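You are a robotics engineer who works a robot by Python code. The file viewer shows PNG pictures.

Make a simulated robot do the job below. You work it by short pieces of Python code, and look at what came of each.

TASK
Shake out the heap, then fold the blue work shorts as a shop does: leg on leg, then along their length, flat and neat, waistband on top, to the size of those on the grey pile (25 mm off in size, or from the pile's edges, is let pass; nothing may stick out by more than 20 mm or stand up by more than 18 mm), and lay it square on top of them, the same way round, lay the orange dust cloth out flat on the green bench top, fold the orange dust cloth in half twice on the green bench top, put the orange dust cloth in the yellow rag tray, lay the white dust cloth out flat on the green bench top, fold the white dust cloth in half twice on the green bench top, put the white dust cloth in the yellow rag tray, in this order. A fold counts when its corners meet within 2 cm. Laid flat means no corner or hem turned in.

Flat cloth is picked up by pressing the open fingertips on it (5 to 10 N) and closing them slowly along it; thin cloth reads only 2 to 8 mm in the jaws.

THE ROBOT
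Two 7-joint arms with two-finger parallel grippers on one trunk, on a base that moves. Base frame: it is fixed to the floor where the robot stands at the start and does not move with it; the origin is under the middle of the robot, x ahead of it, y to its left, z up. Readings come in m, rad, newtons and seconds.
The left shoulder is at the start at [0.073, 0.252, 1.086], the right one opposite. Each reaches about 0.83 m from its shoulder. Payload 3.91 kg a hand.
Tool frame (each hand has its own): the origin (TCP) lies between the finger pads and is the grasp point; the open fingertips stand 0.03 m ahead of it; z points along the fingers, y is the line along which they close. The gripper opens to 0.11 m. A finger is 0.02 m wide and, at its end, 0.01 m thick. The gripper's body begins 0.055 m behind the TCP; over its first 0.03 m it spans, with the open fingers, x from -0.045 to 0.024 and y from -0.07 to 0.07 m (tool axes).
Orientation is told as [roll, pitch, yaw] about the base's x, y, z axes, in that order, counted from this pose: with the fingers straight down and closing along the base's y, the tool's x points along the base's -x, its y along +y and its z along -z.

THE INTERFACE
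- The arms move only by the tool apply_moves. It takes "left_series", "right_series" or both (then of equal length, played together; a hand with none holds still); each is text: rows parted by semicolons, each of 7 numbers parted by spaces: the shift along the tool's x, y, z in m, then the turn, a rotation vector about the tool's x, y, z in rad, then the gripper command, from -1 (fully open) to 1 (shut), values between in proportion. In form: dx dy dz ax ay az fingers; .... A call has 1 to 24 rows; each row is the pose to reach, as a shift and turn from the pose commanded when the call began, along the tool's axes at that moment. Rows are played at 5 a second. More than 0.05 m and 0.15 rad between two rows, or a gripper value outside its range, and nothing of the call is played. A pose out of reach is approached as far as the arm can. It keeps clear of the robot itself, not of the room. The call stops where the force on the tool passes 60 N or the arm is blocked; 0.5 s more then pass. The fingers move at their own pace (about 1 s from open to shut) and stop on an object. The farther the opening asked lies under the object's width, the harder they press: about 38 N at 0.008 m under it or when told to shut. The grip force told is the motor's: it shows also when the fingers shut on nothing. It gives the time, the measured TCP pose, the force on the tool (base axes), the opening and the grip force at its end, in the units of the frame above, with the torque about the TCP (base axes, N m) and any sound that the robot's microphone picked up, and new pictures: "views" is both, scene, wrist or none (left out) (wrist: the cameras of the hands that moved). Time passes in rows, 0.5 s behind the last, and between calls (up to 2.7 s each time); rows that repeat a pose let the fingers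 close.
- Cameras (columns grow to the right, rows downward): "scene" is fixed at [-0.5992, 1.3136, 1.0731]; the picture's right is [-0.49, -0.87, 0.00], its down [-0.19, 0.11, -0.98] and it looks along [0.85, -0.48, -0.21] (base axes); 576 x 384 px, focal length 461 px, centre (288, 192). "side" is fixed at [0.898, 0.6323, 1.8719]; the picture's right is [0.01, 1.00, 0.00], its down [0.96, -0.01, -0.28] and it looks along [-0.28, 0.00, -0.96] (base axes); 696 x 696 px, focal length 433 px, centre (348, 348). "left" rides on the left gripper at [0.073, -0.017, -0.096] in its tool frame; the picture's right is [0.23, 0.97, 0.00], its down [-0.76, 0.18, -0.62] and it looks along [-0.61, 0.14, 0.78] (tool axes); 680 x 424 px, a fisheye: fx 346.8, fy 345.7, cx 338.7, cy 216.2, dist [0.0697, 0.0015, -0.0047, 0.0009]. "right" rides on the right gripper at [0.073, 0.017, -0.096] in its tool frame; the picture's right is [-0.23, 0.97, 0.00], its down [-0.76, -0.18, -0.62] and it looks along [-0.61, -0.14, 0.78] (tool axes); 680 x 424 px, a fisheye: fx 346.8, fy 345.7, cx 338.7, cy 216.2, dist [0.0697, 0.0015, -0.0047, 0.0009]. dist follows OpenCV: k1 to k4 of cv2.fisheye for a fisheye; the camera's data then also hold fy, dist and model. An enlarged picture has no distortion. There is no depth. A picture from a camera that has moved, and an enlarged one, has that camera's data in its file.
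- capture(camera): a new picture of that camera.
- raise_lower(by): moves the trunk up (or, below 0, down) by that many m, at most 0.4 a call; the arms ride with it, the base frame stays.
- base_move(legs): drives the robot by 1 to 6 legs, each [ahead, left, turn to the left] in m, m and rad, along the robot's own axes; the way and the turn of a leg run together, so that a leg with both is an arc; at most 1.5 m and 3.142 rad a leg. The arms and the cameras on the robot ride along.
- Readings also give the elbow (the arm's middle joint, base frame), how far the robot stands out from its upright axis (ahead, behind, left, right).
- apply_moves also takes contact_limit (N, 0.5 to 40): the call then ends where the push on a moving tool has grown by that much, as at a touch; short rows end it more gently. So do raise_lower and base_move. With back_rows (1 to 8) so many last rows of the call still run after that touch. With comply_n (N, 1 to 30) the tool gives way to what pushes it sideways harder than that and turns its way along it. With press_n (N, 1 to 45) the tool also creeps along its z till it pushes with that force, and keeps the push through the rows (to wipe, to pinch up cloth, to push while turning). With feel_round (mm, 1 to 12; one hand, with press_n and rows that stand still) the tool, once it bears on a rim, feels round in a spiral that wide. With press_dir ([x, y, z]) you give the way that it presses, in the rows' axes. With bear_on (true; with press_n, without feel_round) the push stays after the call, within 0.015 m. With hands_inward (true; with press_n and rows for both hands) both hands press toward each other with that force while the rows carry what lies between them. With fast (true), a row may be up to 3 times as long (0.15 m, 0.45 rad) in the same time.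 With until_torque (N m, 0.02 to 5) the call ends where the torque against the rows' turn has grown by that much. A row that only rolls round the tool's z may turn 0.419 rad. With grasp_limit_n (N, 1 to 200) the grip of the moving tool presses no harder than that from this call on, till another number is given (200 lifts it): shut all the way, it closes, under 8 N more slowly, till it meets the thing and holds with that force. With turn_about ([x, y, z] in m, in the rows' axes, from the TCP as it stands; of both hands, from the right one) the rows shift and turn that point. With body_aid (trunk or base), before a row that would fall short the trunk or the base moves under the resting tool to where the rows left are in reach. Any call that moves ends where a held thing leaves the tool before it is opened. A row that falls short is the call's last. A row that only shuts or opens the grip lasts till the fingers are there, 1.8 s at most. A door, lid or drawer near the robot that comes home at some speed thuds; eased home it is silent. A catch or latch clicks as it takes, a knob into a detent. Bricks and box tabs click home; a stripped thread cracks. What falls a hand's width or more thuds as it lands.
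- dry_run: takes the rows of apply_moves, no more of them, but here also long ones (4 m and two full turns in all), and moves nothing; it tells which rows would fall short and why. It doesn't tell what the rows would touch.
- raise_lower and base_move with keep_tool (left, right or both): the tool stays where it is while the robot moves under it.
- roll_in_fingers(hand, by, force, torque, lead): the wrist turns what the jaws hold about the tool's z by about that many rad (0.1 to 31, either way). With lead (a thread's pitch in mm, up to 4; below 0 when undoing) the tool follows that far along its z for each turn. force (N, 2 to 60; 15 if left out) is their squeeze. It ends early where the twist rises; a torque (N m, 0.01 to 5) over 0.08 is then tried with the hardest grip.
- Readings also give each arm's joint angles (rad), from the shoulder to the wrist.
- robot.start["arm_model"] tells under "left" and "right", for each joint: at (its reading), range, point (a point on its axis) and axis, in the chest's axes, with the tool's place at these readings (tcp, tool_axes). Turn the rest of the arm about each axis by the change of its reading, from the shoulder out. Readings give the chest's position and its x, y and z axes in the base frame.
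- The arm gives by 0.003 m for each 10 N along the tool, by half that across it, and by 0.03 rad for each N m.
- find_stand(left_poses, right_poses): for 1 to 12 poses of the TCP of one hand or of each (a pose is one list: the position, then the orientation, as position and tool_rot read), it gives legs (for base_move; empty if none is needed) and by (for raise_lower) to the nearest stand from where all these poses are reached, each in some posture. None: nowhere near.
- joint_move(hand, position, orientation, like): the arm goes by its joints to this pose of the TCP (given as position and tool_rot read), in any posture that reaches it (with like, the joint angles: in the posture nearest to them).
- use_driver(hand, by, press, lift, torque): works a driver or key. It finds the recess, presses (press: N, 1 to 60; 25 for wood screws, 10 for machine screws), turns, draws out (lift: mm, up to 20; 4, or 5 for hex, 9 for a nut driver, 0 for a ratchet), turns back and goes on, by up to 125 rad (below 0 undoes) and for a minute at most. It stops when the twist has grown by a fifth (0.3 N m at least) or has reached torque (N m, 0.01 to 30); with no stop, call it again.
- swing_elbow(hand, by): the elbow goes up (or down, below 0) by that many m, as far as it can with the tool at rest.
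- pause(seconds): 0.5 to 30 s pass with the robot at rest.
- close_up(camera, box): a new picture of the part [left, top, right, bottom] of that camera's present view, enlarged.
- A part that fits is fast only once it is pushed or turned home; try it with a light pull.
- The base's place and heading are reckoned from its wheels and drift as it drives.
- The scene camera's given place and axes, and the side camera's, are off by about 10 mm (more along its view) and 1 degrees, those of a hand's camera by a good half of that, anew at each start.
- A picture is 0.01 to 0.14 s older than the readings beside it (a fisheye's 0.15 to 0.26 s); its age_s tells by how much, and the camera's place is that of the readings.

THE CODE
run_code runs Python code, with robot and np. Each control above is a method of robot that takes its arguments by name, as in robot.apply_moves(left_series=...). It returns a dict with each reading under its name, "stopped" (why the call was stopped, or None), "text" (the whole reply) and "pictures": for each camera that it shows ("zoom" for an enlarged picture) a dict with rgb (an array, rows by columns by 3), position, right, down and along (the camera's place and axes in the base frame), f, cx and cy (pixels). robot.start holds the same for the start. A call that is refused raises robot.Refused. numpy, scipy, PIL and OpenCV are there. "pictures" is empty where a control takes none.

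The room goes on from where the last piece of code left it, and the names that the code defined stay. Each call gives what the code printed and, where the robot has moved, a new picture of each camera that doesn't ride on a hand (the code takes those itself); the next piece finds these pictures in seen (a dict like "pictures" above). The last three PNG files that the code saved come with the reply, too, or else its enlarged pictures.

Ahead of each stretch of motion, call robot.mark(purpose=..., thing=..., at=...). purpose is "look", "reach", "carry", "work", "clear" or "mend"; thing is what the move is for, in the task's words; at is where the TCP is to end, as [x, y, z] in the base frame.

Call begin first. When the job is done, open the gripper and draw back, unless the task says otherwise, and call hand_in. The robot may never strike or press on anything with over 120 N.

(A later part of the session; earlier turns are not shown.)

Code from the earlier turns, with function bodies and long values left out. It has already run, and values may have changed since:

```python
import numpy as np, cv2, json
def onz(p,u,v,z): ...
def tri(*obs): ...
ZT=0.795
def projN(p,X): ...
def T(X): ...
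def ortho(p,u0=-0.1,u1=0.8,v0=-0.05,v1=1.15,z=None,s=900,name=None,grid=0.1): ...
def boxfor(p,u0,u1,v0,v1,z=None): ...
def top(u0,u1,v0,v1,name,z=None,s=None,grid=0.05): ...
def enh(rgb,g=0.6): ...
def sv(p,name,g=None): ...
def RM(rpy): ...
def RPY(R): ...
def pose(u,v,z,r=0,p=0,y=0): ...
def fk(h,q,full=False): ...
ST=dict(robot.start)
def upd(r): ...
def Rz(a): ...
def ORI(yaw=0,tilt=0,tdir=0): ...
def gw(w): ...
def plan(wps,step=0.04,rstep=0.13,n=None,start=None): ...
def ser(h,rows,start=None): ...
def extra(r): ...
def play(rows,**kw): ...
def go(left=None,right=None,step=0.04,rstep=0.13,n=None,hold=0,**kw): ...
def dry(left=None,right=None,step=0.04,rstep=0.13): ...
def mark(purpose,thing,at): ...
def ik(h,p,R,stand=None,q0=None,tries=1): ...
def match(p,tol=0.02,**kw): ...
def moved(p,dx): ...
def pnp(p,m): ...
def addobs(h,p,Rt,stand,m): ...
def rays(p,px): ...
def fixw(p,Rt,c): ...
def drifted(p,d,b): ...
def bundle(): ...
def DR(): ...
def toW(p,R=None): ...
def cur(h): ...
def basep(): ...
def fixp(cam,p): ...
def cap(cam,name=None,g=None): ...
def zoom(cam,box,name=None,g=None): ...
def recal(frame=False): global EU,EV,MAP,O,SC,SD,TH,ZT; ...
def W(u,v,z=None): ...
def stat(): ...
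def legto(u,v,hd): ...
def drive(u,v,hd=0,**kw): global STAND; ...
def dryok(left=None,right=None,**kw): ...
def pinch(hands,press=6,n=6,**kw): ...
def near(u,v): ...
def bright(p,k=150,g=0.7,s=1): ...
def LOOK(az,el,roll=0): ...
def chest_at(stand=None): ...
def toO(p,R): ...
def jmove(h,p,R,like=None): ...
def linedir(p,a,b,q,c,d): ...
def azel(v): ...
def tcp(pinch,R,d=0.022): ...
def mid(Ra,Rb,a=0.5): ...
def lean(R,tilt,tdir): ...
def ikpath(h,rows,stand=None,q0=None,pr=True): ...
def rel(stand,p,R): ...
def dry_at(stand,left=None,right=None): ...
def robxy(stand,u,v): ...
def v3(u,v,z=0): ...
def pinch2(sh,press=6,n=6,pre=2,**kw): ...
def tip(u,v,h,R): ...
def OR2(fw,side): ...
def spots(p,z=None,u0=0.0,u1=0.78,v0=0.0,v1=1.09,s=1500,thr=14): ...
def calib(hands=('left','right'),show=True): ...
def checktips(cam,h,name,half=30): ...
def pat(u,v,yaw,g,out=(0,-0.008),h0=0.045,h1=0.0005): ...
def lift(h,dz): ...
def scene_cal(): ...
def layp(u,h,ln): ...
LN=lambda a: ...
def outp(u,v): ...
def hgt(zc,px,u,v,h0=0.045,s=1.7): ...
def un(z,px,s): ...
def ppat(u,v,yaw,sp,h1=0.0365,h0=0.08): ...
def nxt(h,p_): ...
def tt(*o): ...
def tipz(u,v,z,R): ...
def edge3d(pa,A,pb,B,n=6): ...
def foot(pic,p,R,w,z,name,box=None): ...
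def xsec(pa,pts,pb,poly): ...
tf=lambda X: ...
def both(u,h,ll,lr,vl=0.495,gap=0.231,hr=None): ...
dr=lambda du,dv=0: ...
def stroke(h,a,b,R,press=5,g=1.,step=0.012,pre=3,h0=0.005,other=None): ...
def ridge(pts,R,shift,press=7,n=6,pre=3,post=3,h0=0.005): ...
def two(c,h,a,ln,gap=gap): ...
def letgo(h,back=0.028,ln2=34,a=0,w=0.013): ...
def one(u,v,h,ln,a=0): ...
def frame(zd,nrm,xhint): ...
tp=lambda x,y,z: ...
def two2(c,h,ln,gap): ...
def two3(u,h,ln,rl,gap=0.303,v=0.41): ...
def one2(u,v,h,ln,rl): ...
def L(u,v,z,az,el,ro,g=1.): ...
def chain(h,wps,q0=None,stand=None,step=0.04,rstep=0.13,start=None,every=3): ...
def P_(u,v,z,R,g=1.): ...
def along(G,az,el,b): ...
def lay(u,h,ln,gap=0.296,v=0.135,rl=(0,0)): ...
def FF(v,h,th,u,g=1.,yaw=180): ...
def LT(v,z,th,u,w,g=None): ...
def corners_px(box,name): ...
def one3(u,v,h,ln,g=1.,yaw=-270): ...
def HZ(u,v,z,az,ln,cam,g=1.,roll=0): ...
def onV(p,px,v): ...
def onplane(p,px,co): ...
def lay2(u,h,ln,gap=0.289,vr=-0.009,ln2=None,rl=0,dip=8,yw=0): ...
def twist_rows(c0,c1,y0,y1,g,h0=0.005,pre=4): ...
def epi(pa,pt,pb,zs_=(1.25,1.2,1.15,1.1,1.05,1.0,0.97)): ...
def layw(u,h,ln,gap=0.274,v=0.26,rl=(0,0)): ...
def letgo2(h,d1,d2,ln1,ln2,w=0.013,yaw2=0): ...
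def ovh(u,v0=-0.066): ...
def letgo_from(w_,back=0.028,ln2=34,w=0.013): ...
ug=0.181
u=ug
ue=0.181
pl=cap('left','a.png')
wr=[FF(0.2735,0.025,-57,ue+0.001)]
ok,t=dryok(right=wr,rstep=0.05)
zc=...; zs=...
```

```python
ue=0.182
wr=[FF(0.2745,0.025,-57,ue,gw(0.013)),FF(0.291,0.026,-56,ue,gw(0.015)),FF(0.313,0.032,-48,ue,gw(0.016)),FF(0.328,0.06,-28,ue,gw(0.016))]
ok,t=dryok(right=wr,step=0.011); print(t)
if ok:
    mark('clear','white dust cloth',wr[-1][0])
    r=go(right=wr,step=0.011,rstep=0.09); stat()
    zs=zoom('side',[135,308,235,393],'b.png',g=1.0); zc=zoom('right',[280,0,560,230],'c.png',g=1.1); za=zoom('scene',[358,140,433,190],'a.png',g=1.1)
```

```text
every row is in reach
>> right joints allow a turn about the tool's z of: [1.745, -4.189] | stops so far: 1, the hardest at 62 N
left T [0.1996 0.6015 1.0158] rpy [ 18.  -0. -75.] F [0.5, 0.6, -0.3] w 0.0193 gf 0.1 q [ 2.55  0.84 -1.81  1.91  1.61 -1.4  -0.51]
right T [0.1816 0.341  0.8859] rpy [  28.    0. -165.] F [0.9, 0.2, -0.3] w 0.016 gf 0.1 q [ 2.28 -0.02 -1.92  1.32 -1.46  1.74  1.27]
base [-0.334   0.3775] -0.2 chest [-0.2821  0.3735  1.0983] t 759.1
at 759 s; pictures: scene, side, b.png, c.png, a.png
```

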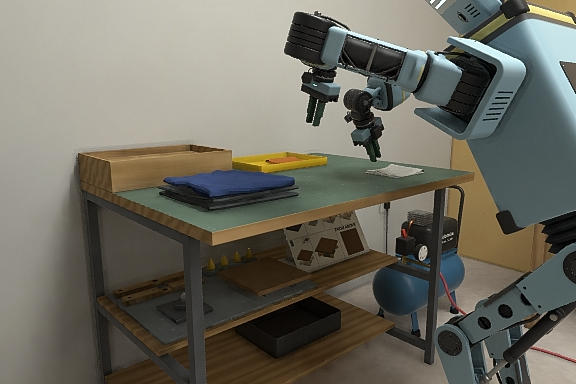

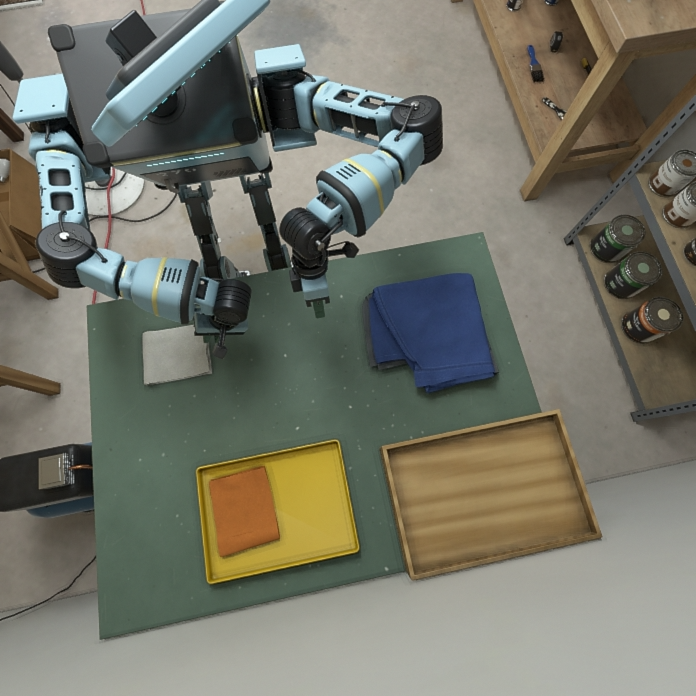

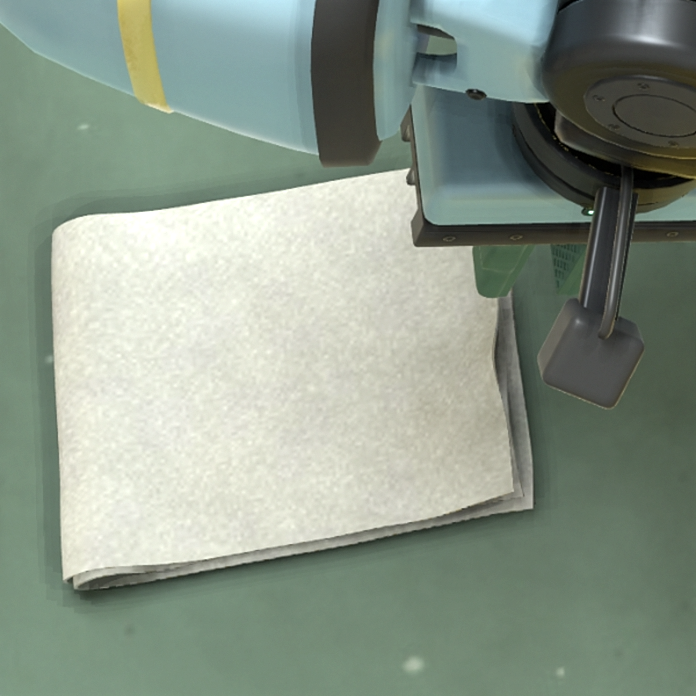

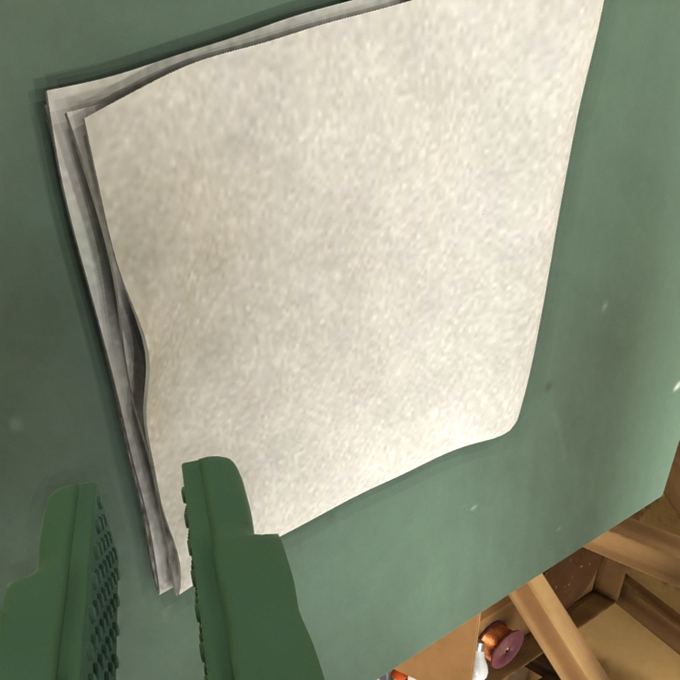

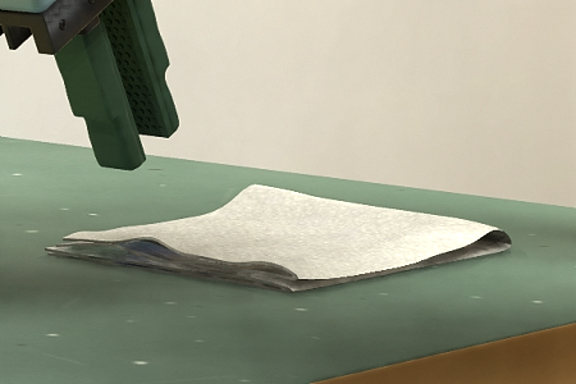

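```python
P4=[]
for nm,a_,b_ in (('bottom',(535,503),(45,103)),('2nd',(532,508),(47,90)),('3rd',(523,497),(66,113)),('top',(514,490),(85,118))):
    x=tt((zs,*a_),(zc,*b_)); P4.append(x[0]); print(nm,x)
print('max',max(np.linalg.norm(a-b) for a in P4 for b in P4))
print('near',T(onz(zc,159,594,ZT+0.002)),T(onz(zc,178,596,ZT+0.008)))
print('fold', tt((zs,53,232),(zc,518,420)), T(onz(zs,75,588,ZT+0.004)),T(onz(zs,63,578,ZT+0.012)))
zb=top(0.08,0.30,0.10,0.36,'a.png',z=ZT+0.006,grid=0.02)
```

```text
bottom (array([0.248 , 0.3034, 0.7929]), array([0.0006, 0.0006]))
2nd (array([0.2501, 0.3026, 0.7943]), array([0.0007, 0.0007]))
3rd (array([0.2451, 0.2994, 0.7938]), array([0.0005, 0.0005]))
top (array([0.2435, 0.298 , 0.8001]), array([0.0003, 0.0003]))
max 0.00997040942352774
near [0.1113 0.3098 0.8016] [0.1117 0.3057 0.8076]
fold (array([0.1082, 0.1401, 0.8013]), array([0.0032, 0.0032])) [0.2498 0.139  0.8036] [0.2476 0.1384 0.8116]
at 759 s; pictures: a.png
```

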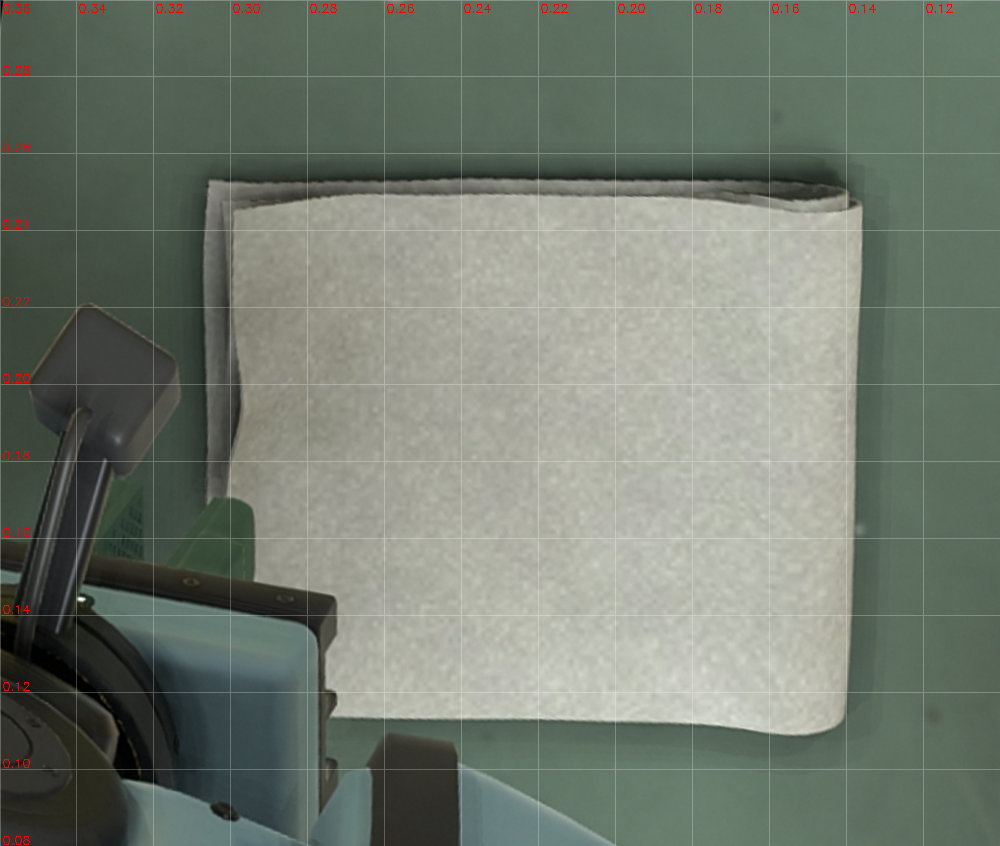

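```python
c0=np.array([0.1815,0.2215]); c1=np.array([0.178,0.125]); g6=gw(0.055)
wa=[(tip(0.181,0.28,0.07,ORI(-220,-10,90)),ORI(-220,-10,90),gw(0.035)),(tip(*c0,0.04,ORI(-266)),ORI(-266),g6),(tip(*c0,0.009,ORI(-270)),ORI(-270),g6)]
tw=twist_rows(c0,c1,-270,-90,g6,h0=0.007)
chain('right',wa+[tw[10],tw[17],tw[-1]],every=4); ok,t=dryok(right=wa); print(t)
if ok:
    mark('reach','white dust cloth',wa[-1][0])
    r=go(right=wa,step=0.022,rstep=0.13)
    mark('carry','white dust cloth',tw[14][0])
    r=play({'right':tw[:15]},press_n=6); stat()
    zs=zoom('side',[105,300,225,410],'b.png',g=1.0); za=zoom('scene',[365,140,440,190],'a.png',g=1.1)
```

```text
0 [0.18 0.32 0.86] 0.0 [ 2.29  0.03 -1.9   1.36 -1.44  1.72  1.38] [0.06 0.14 1.14]
4 [0.18 0.29 0.87] 0.0 [ 2.31  0.26 -1.85  1.55 -1.43  1.57  1.83] [0.06 0.06 1.15]
8 [0.18 0.25 0.86] 0.0 [ 2.31  0.46 -1.85  1.68 -1.43  1.46  2.25] [0.04 0.   1.14]
12 [0.18 0.22 0.82] 0.0 [ 2.23  0.57 -1.89  1.73 -1.5   1.31  2.68] [ 0.03 -0.03  1.12]
16 [0.18 0.21 0.81] 0.0 [ 2.21  0.59 -1.9   1.74 -1.52  1.29  2.22] [ 0.02 -0.04  1.11]
20 [0.18 0.19 0.81] 0.0 [ 2.21  0.64 -1.9   1.75 -1.53  1.3   1.68] [ 0.02 -0.06  1.11]
24 [0.18 0.18 0.81] 0.0 [ 2.21  0.69 -1.9   1.77 -1.54  1.3   1.14] [ 0.01 -0.07  1.11]
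28 [0.18 0.16 0.81] 0.0 [ 2.21  0.72 -1.9   1.78 -1.54  1.3   0.6 ] [ 0.   -0.08  1.11]
32 [0.18 0.14 0.81] 0.0 [ 2.21  0.76 -1.9   1.78 -1.55  1.31  0.06] [-0.01 -0.09  1.11]
36 [0.18 0.13 0.81] 0.0 [ 2.21  0.8  -1.9   1.79 -1.55  1.31 -0.48] [-0.01 -0.1   1.11]
37 [0.18 0.12 0.81] 0.0 [ 2.21  0.81 -1.9   1.79 -1.55  1.31 -0.61] [-0.02 -0.1   1.11]
worst 0
every row is in reach
>> right joints allow a turn about the tool's z of: [0.524, -5.585] | stops so far: 1, the hardest at 62 N
>> right joints allow a turn about the tool's z of: [1.92, -4.014] | stops so far: 1, the hardest at 62 N
left T [0.2004 0.6028 1.0146] rpy [ 18.  -0. -75.] F [0.0, 0.8, 0.9] w 0.0193 gf 0.0 q [ 2.56  0.84 -1.81  1.91  1.61 -1.41 -0.51]
right T [0.1803 0.1727 0.8338] rpy [  -0.   -0. -165.] F [-0.7, 0.3, 5.4] w 0.0547 gf 0.0 q [ 2.19  0.7  -1.86  1.77 -1.56  1.31  1.05]
base [-0.334   0.3775] -0.2 chest [-0.2803  0.3746  1.0956] t 765.9
at 766 s; pictures: scene, side, b.png, a.png
```

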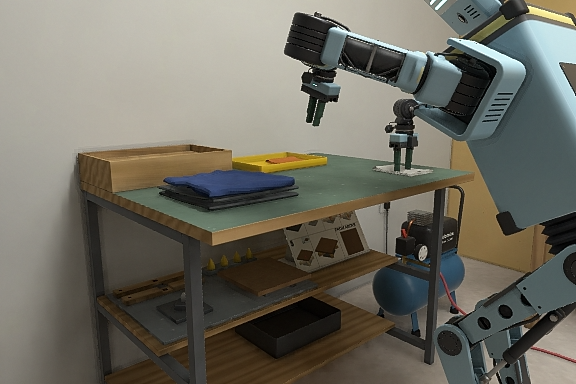

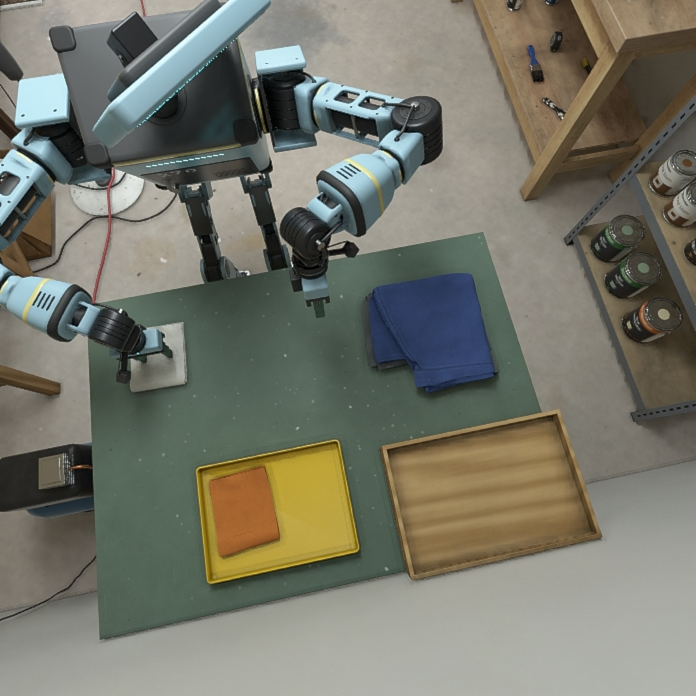

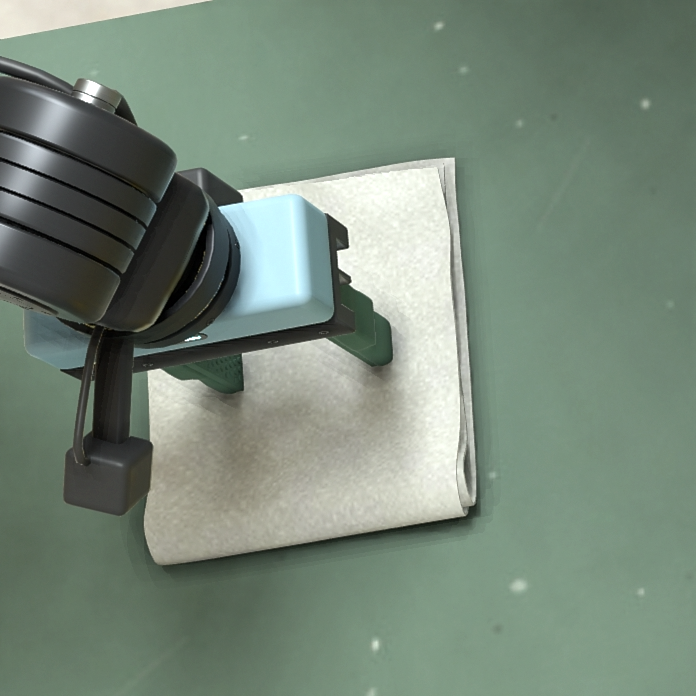

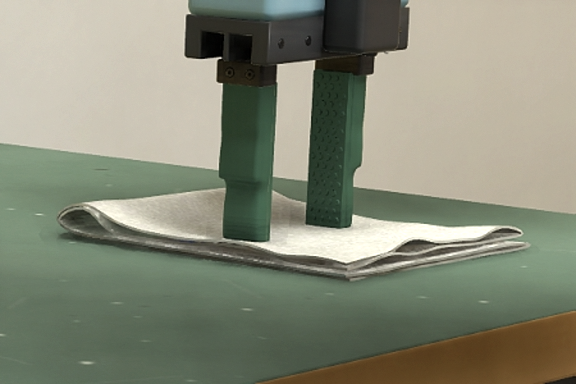

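```python
tw2=twist_rows(c0,c1,-270,-90,g6,h0=0.0035)[15:]
Rq=ORI(-90); tw2+=[(tip(0.178,v,0.0035,Rq),Rq,g6) for v in np.linspace(0.125,0.048,7)[1:]]
mark('carry','white dust cloth',tw2[-1][0])
r=play({'right':tw2},press_n=6)
ud=0.18
wr=[(tip(0.178,0.048,0.03,ORI(-93)),ORI(-93),g6),(tip(0.178,0.015,0.06,ORI(-125,18,90)),ORI(-125,18,90),g6),(tip(0.18,-0.055,0.05,ORI(-160,48,90)),ORI(-160,48,90),g6),FF(-0.066,0.003,72,ud,gw(0.06))]
ok,t=dryok(right=wr); print(t)
if ok:
    mark('reach','white dust cloth',wr[-1][0])
    r=go(right=wr,step=0.022,rstep=0.13); stat()
zb=top(0.06,0.30,-0.12,0.20,'b.png',z=ZT+0.004); zc=zoom('right',[240,0,460,260],'c.png',g=1.1); za=zoom('scene',[385,135,475,195],'a.png',g=1.1)
```

```text
>> right joints allow a turn about the tool's z of: [3.665, -2.094] | stops so far: 1, the hardest at 62 N
every row is in reach
>> right joints allow a turn about the tool's z of: [3.665, -2.443] | stops so far: 1, the hardest at 62 N
left T [0.2007 0.6024 1.0147] rpy [ 18.  -0. -75.] F [0.6, 0.4, 0.8] w 0.0193 gf 0.1 q [ 2.55  0.84 -1.81  1.91  1.61 -1.4  -0.51]
right T [ 0.1803 -0.0953  0.8108] rpy [ -72.   -0. -165.] F [0.6, -0.1, -0.4] w 0.0599 gf 0.2 q [ 1.65  0.89 -1.57  0.45 -0.3   1.86 -0.56]
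base [-0.3338  0.3775] -0.2 chest [-0.2819  0.3743  1.0989] t 773.7
at 774 s; pictures: scene, side, b.png, c.png, a.png
```

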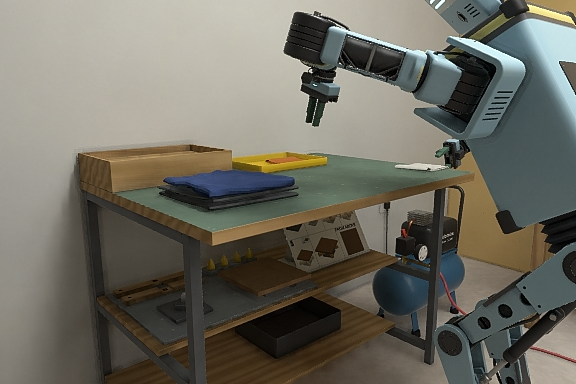

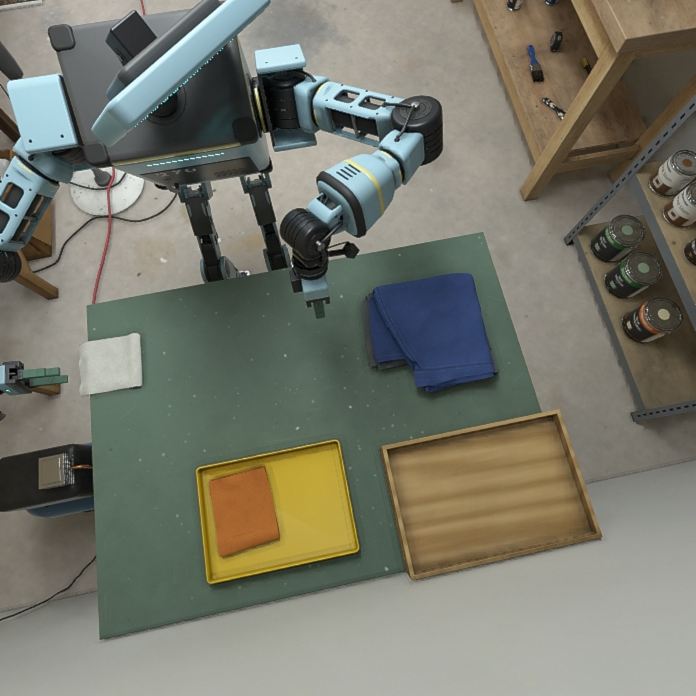

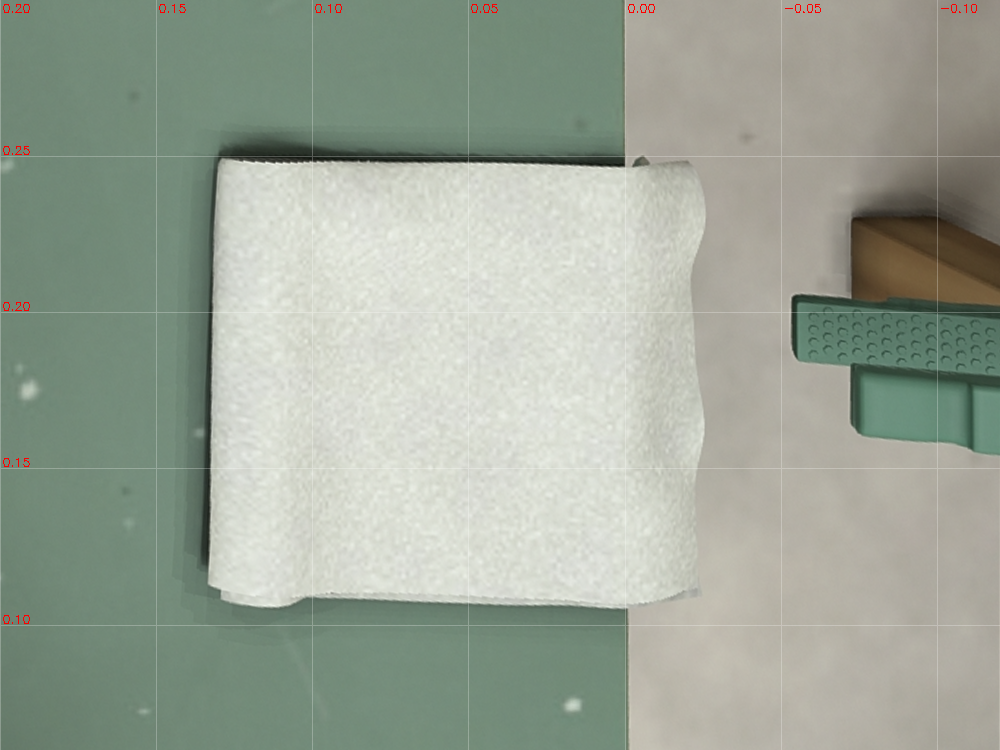

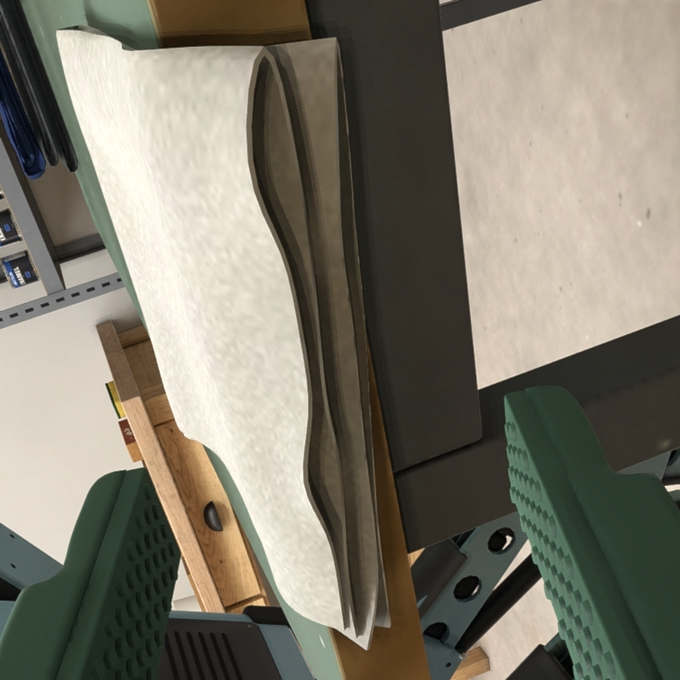

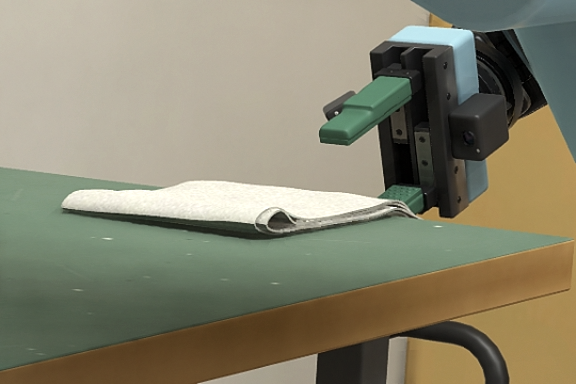

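```python
for uv,px in (((0.2495,-0.0055),(337,38)),((0.248,-0.0195),(265,47)),((0.1095,-0.0245),(368,650))):
    q=np.ravel(projN(zb,W(*uv,ZT+0.004))); print(tt((zb,*q),(zc,*px)))
for Lh in (0.031,0.035):
  for ang in (35,45,55,65,75):
    a_=np.radians(ang); X=(-0.003-Lh*np.cos(a_),0.801-Lh*np.sin(a_)); print(Lh,ang,np.round(X,4),[np.round(projN(zc,W(uq,*X))) for uq in (0.245,0.178,0.15,0.11)])
print([np.round(projN(zc,W(uq,-0.003,0.77))) for uq in (0.25,0.178,0.11)],[np.round(projN(zc,W(uq,-0.003,ZT))) for uq in (0.25,0.178,0.11)])
```

```text
(array([ 0.2396, -0.0242,  0.7709]), array([0.0005, 0.0005]))
(array([ 0.2421, -0.0303,  0.7854]), array([0.0006, 0.0006]))
(array([ 0.1048, -0.031 ,  0.7934]), array([0.0004, 0.0004]))
0.031 35 [-0.0284  0.7832] [array([270.,  18.]), array([348., 387.]), array([370., 493.]), array([396., 615.])]
0.031 45 [-0.0249  0.7791] [array([287.,  11.]), array([360., 375.]), array([381., 480.]), array([405., 602.])]
0.031 55 [-0.0208  0.7756] [array([299.,   6.]), array([368., 363.]), array([388., 468.]), array([411., 589.])]
0.031 65 [-0.0161  0.7729] [array([306.,   2.]), array([371., 352.]), array([390., 456.]), array([413., 576.])]
0.031 75 [-0.011   0.7711] [array([307.,  -1.]), array([370., 343.]), array([389., 445.]), array([411., 564.])]
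0.035 35 [-0.0317  0.7809] [array([289.,  14.]), array([363., 389.]), array([385., 496.]), array([409., 619.])]
0.035 45 [-0.0277  0.7763] [array([308.,   6.]), array([376., 375.]), array([396., 482.]), array([419., 604.])]
0.035 55 [-0.0231  0.7723] [array([321.,   0.]), array([385., 362.]), array([403., 467.]), array([425., 589.])]
0.035 65 [-0.0178  0.7693] [array([328.,  -4.]), array([388., 350.]), array([406., 454.]), array([427., 575.])]
0.035 75 [-0.0121  0.7672] [array([328.,  -7.]), array([387., 339.]), array([405., 441.]), array([425., 561.])]
[array([293., -34.]), array([362., 331.]), array([404., 548.])] [array([142.,  11.]), array([248., 371.]), array([311., 584.])]
at 774 s; pictures: none, as the robot has not moved
```

```python
ug=0.176
wr=[LT(-0.045,0.764,77,ug,0.06),LT(-0.011,0.765,79,ug,0.058)]
ok,t=dryok(right=wr); print(t)
if ok:
    mark('reach','white dust cloth',FF(-0.003,0.015,78,ug)[0])
    r=go(right=wr,step=0.014,rstep=0.08)
    r=go(right=[LT(-0.0095,0.783,79,ug,0.052),LT(-0.007,0.801,79,ug,0.042)],step=0.007,contact_limit=10); stat()
    zc=zoom('right',[230,60,480,300],'c.png',g=1.1); zs=zoom('side',[55,325,145,405],'b.png',g=1.0)
```

```text
every row is in reach
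>> right joints allow a turn about the tool's z of: [3.84, -2.618] | stops so far: 1, the hardest at 62 N
>> right joints allow a turn about the tool's z of: [3.665, -2.618] | stops so far: 1, the hardest at 62 N
left T [0.2005 0.6025 1.0147] rpy [ 18.  -0. -75.] F [0.1, -0.1, -0.1] w 0.0193 gf 0.0 q [ 2.56  0.84 -1.81  1.91  1.61 -1.41 -0.51]
right T [ 0.1769 -0.0323  0.8273] rpy [ -79.    0. -165.] F [-0.2, 0.3, 0.5] w 0.0423 gf 0.1 q [ 1.64  1.04 -1.58  0.92 -0.17  1.61 -0.49]
base [-0.334   0.3775] -0.2 chest [-0.2806  0.3748  1.0962] t 776.7
at 777 s; pictures: scene, side, c.png, b.png
```

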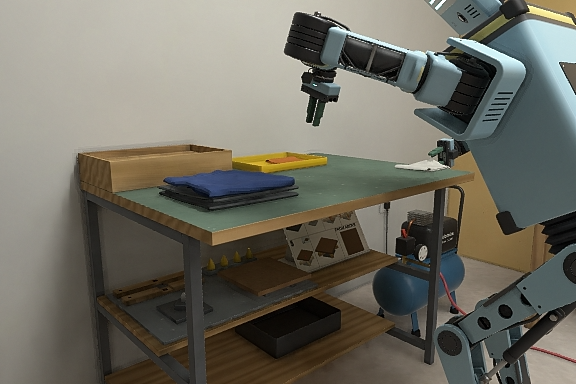

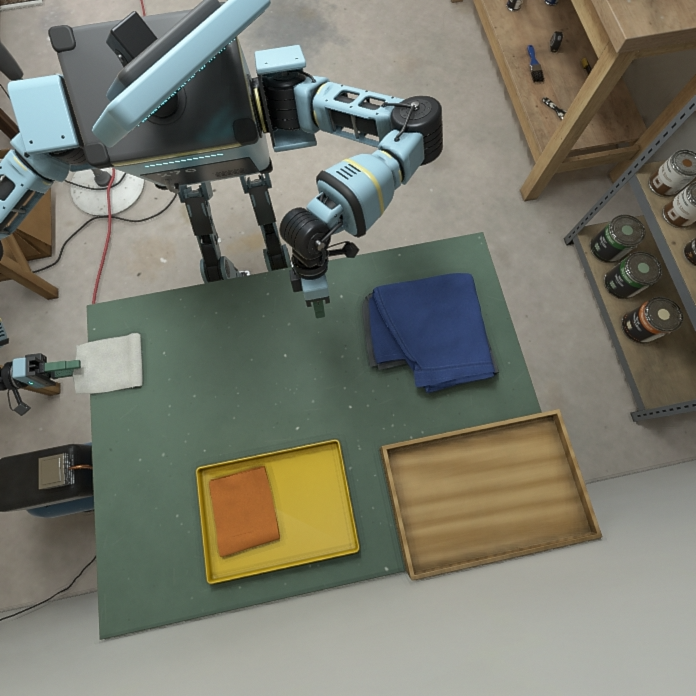

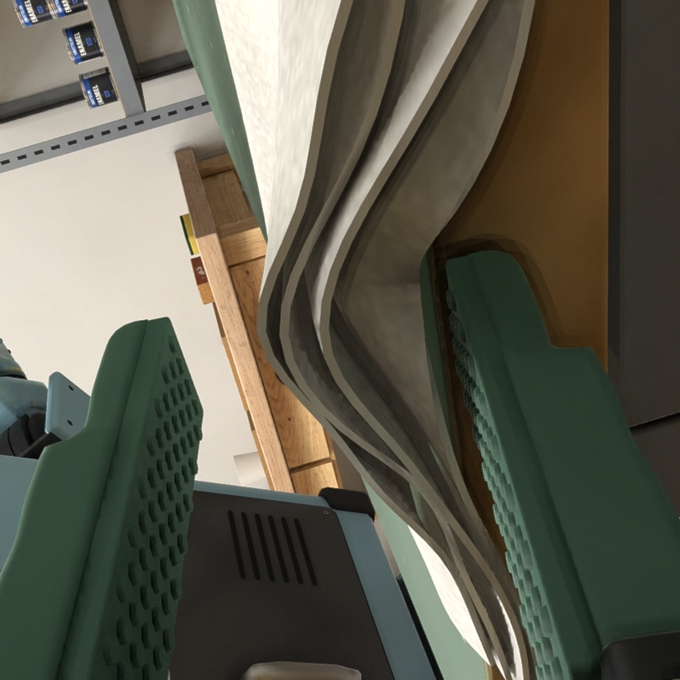

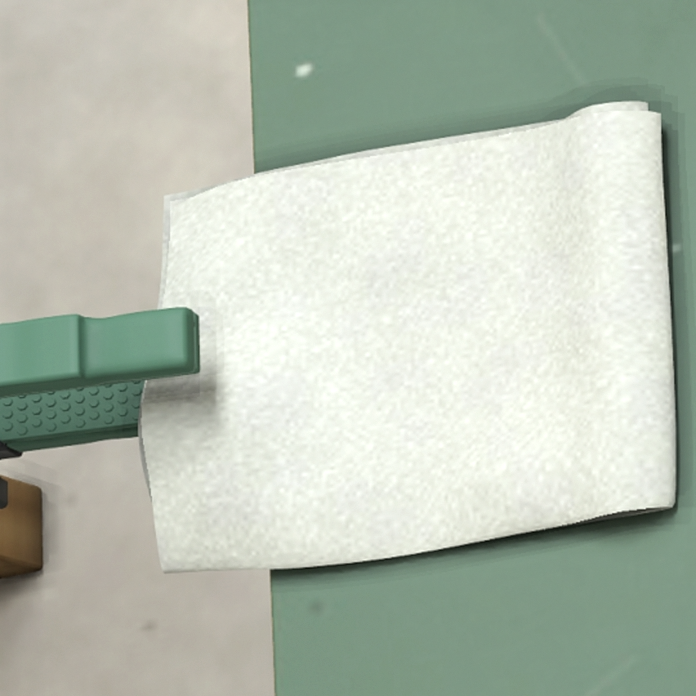

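```python
zb=top(0.44,0.76,0.20,0.64,'b.png',z=ZT+0.005,grid=0.02); zb2=top(0.44,0.76,0.20,0.64,'a.png',z=0.837,grid=0.02)
vt=0.497
Rc=lean(ORI(-90),16,0)
for bv in (0.60,0.66,0.72):
    st=(-0.147,bv,0); q=None; out=[]
    for p,R,g in [one2(0.62,vt,0.185,22,0),one2(0.662,vt,0.152,28,0),one2(0.655,vt,0.132,26,0),one2(0.622,vt,0.098,17,0),one2(0.588,vt,0.064,14,0),one2(0.562,vt,0.042,24,0),one2(0.539,vt,0.022,49,0),one2(0.48,0.44,0.07,20,0),one2(0.476,0.415,0.02,0,0),(tip(0.3,0.386,0.02,ORI(-73.5)),ORI(-73.5),1)]:
        e,q,el_=ik('right',p,R,stand=st,q0=q); out.append((e,round(float(q[3]),2),round(float(q[4]),2),round(float(q[6]),2)))
    print(bv,out)
```

```text
0.6 [(np.float64(0.0), 0.35, -1.05, -1.16), (np.float64(0.01), 0.19, -1.08, -1.22), (np.float64(0.009), 0.19, -1.07, -1.23), (np.float64(0.007), 0.19, -1.04, -1.24), (np.float64(0.0), 0.59, -1.06, -1.05), (np.float64(0.0), 1.14, -1.29, -0.62), (np.float64(0.0), 1.6, -2.44, 0.25), (np.float64(0.0), 1.59, -1.68, -0.46), (np.float64(0.0), 1.22, -1.39, -0.82), (np.float64(0.0), 2.06, -1.57, -0.65)]
0.66 [(np.float64(0.0), 0.6, -1.17, -1.13), (np.float64(0.001), 0.2, -1.17, -1.31), (np.float64(0.0), 0.19, -1.16, -1.32), (np.float64(0.0), 0.33, -1.14, -1.26), (np.float64(0.0), 0.74, -1.18, -1.05), (np.float64(0.0), 1.22, -1.45, -0.65), (np.float64(0.0), 1.67, -2.52, 0.1), (np.float64(0.0), 1.63, -1.73, -0.57), (np.float64(0.0), 1.25, -1.45, -0.91), (np.float64(0.0), 2.07, -1.6, -0.81)]
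0.72 [(np.float64(0.0), 0.68, -1.22, -1.18), (np.float64(0.0), 0.41, -1.22, -1.3), (np.float64(0.0), 0.45, -1.22, -1.28), (np.float64(0.0), 0.49, -1.19, -1.27), (np.float64(0.0), 0.81, -1.23, -1.11), (np.float64(0.0), 1.27, -1.51, -0.74), (np.float64(0.0), 1.71, -2.55, -0.03), (np.float64(0.0), 1.63, -1.74, -0.7), (np.float64(0.0), 1.23, -1.48, -1.02), (np.float64(0.0), 2.04, -1.62, -0.98)]
at 777 s; pictures: b.png, a.png
```

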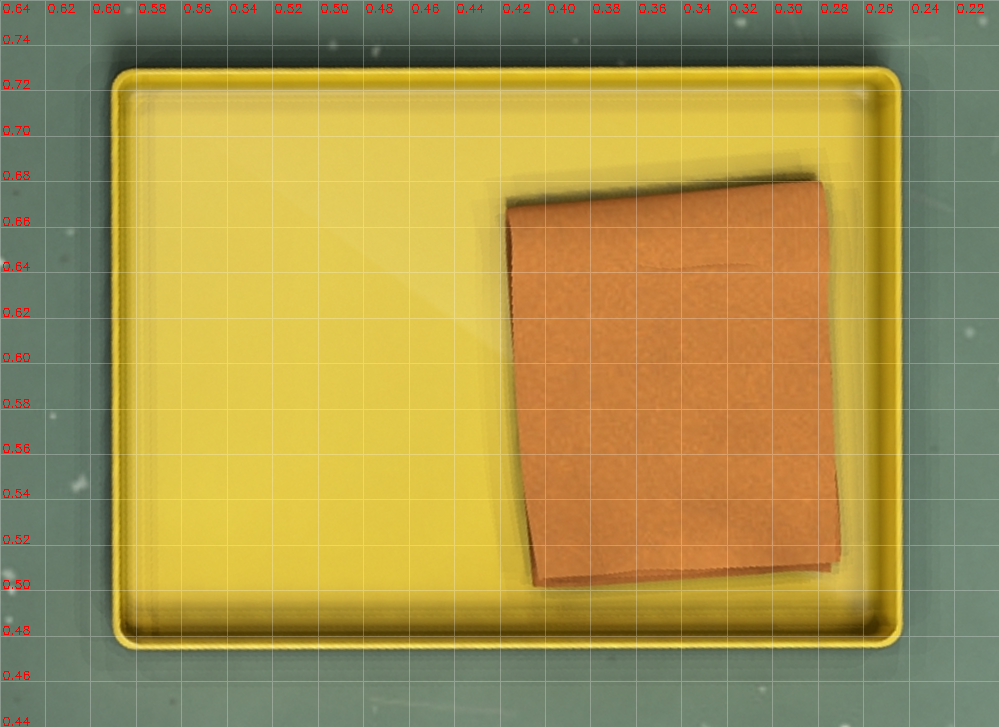

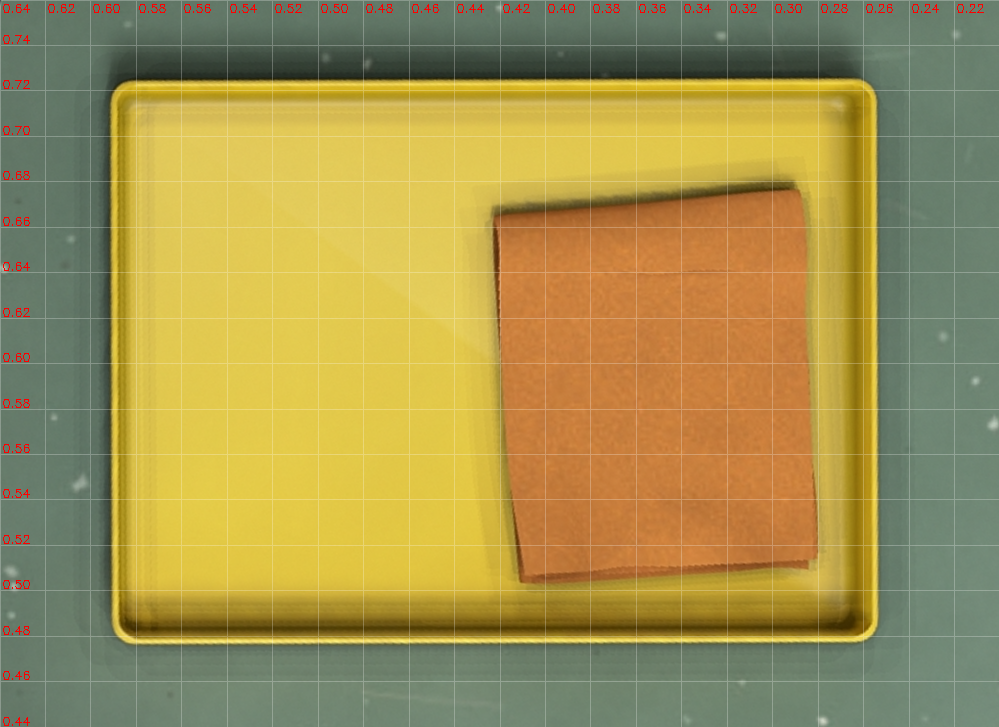

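```python
e2=FF(-0.003,0.015,78,ug,1.)
mark('carry','white dust cloth',e2[0])
r=play({'right':[(e2[0],e2[1],gw(0.032)),e2,e2]}); print(ST['right_gripper_width'],ST['right_grasp_force'])
Rc=lean(ORI(-90),16,0)
wr=[FF(0.008,0.06,60,ug),FF(0.05,0.135,32,ug),(tip(0.22,0.10,0.2,ORI(-150,12,60)),ORI(-150,12,60),1.),(tip(0.37,0.15,0.205,Rc),Rc,1.)]
ok,t=dryok(right=wr); print(t)
if ok and 0.0035<ST['right_gripper_width']<0.008:
    mark('carry','white dust cloth',wr[-1][0])
    r=go(right=wr,step=0.024,rstep=0.11)
    mark('carry','white dust cloth',tip(0.555,0.495,0.205,Rc))
    r=drive(-0.147,0.72,0); calib()
stat()
za=zoom('scene',[215,85,335,175],'a.png',g=1.1); zc=cap('right','c.png'); zs=zoom('side',[230,420,370,580],'b.png',g=1.0)
```

```text
>> right joints allow a turn about the tool's z of: [3.665, -2.618] | stops so far: 1, the hardest at 62 N
0.0043 38.2
every row is in reach
>> right joints allow a turn about the tool's z of: [4.014, -1.92] | stops so far: 1, the hardest at 62 N
>> stops so far: 1, the hardest at 62 N
left spots 12 matched 4 shift [ 0.0277 -0.0104] 0.0
right spots 32 matched 8 shift [ 0.0234 -0.0117] 0.0
drift [ 0.0207  0.0093 -0.0646] zt 0.7996
left T [0.39   0.9485 1.0152] rpy [ 18.  -0. -75.] F [-0.6, -0.5, 0.2] w 0.0193 gf 0.0 q [ 2.56  0.84 -1.81  1.91  1.62 -1.41 -0.51]
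right T [0.5508 0.4975 1.034 ] rpy [ 16.   0. -75.] F [0.1, 0.7, 0.0] w 0.0043 gf 38.3 q [ 2.39  0.44 -1.68  1.03 -1.51  1.47 -0.99]
base [-0.1487  0.7252] -0.1 chest [-0.0917  0.7205  1.0949] t 787.8
at 789 s; pictures: scene, side, a.png, c.png, b.png
```

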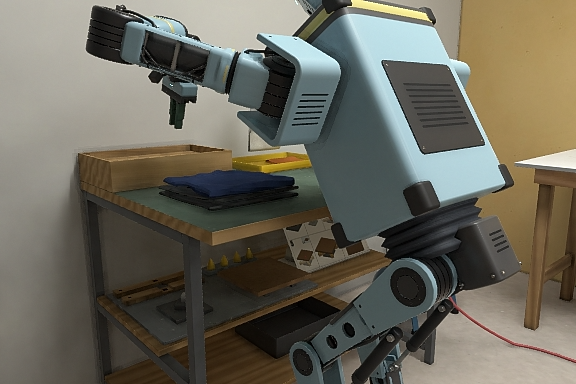

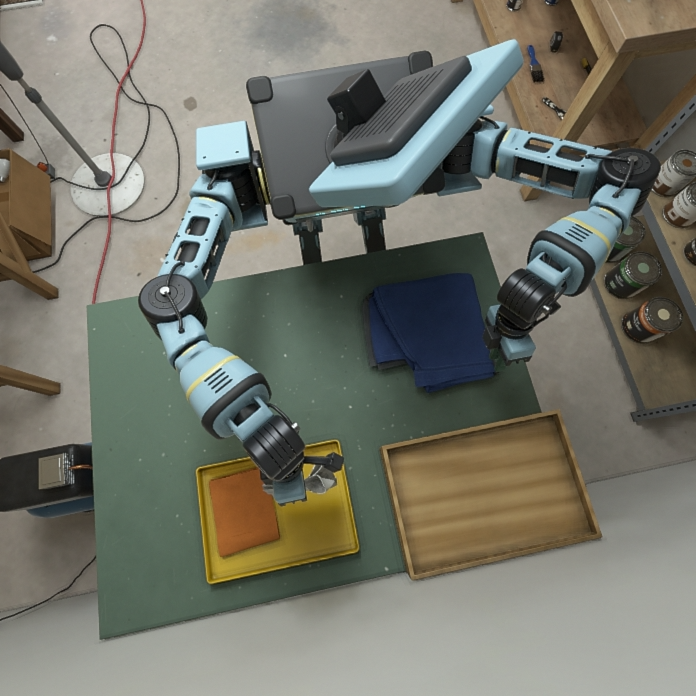

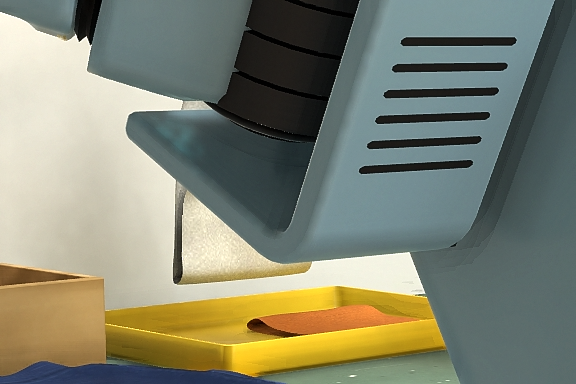

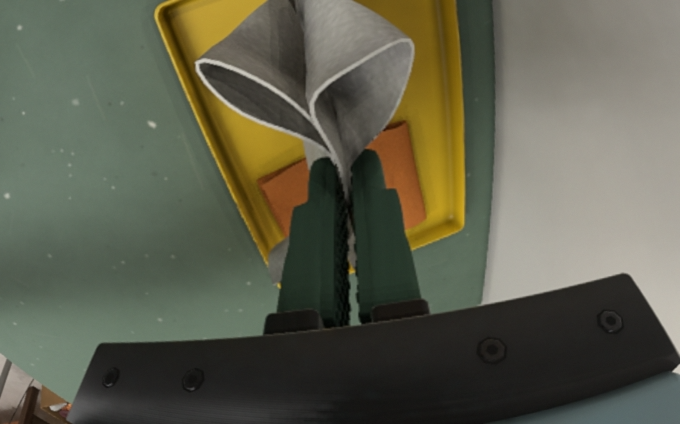

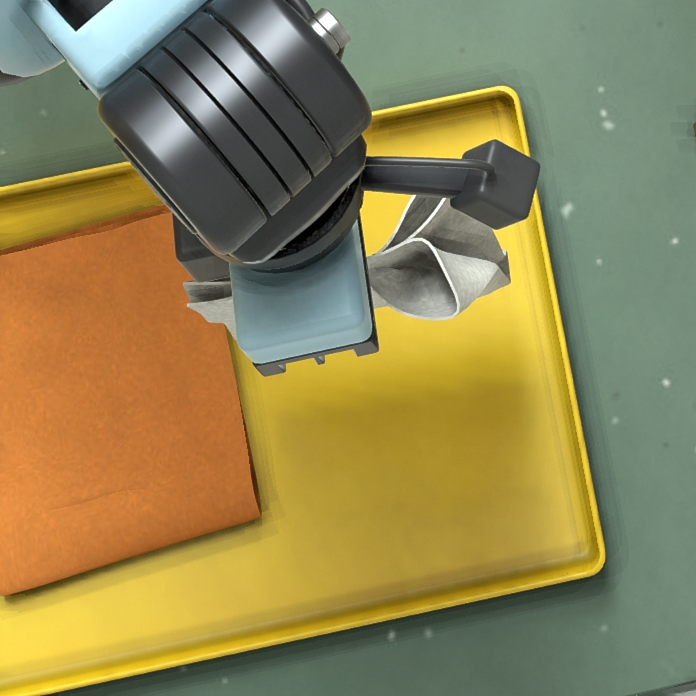

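```python
for nm,X in (('near-left',(0.4785,0.5885)),('far-right',(0.7225,0.2565)),('near edge',(0.477,0.5)),('far edge',(0.7245,0.5))):
    print(nm,np.round(projN(zc,W(*X,0.837)),1))
print([T(onz(zc,*q,0.837)) for q in ((156,5),(464,231),(197,110),(462,100))])
print(tt((zs,510,280),(za,178,281)))
z2=zoom('right',[140,0,480,260],'c.png',g=1.0)
print([T(onz(z2,*q,0.837)) for q in ((32,12),)])
```

```text
near-left [150.7   8.9]
far-right [464.7 231. ]
near edge [192.  113.7]
far edge [461.8  35.1]
[array([0.4832, 0.5897, 0.837 ]), array([0.7215, 0.2569, 0.837 ]), array([0.482 , 0.5014, 0.837 ]), array([0.7203, 0.4353, 0.837 ])]
(array([0.5733, 0.5671, 0.8741]), array([0.0038, 0.0038]))
[array([0.4935, 0.6118, 0.837 ])]
at 789 s; pictures: c.png
```

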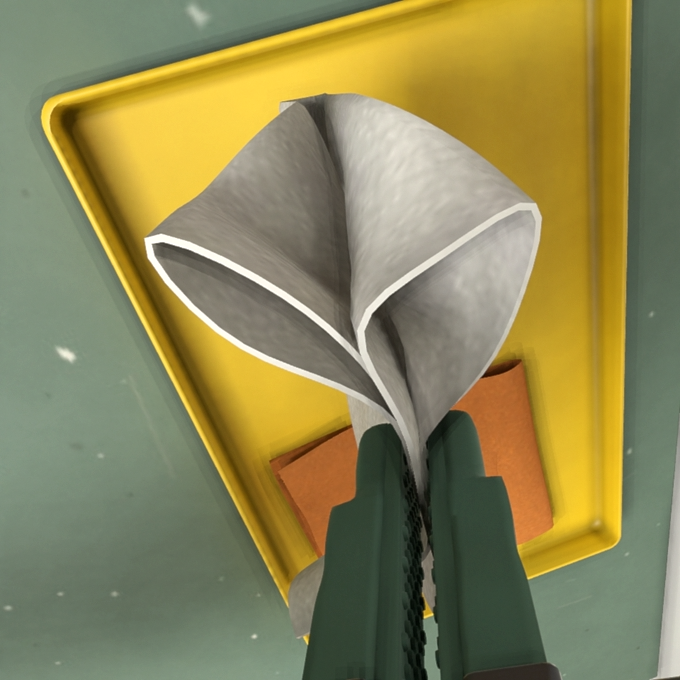

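```python
vt=0.498
LD=[one2(0.62,vt,0.185,22,0),one2(0.662,vt,0.152,28,0),one2(0.655,vt,0.132,26,0),one2(0.622,vt,0.098,20,0),one2(0.59,vt,0.067,22,0)]
ok,t=dryok(right=LD,step=0.015); print(t)
if ok:
    mark('carry','white dust cloth',LD[-1][0])
    r=go(right=LD,step=0.016,rstep=0.08); stat()
    za=zoom('scene',[215,125,305,185],'a.png',g=1.1); zc=cap('right','c.png'); zs=zoom('side',[250,440,370,570],'b.png',g=1.0)
```

```text
every row is in reach
>> right joints allow a turn about the tool's z of: [3.84, -2.094] | stops so far: 1, the hardest at 62 N
left T [0.3903 0.9492 1.0145] rpy [ 18.  -0. -75.] F [-1.0, 0.8, -1.1] w 0.0193 gf 0.0 q [ 2.56  0.84 -1.81  1.91  1.62 -1.41 -0.51]
right T [0.5786 0.498  0.8941] rpy [ 22.   0. -75.] F [0.4, -0.1, -0.2] w 0.0043 gf 37.7 q [ 2.17  0.45 -1.74  1.06 -1.68  1.16 -0.92]
base [-0.1486  0.7254] -0.1 chest [-0.0908  0.7205  1.0946] t 793.1
at 793 s; pictures: scene, side, a.png, c.png, b.png
```

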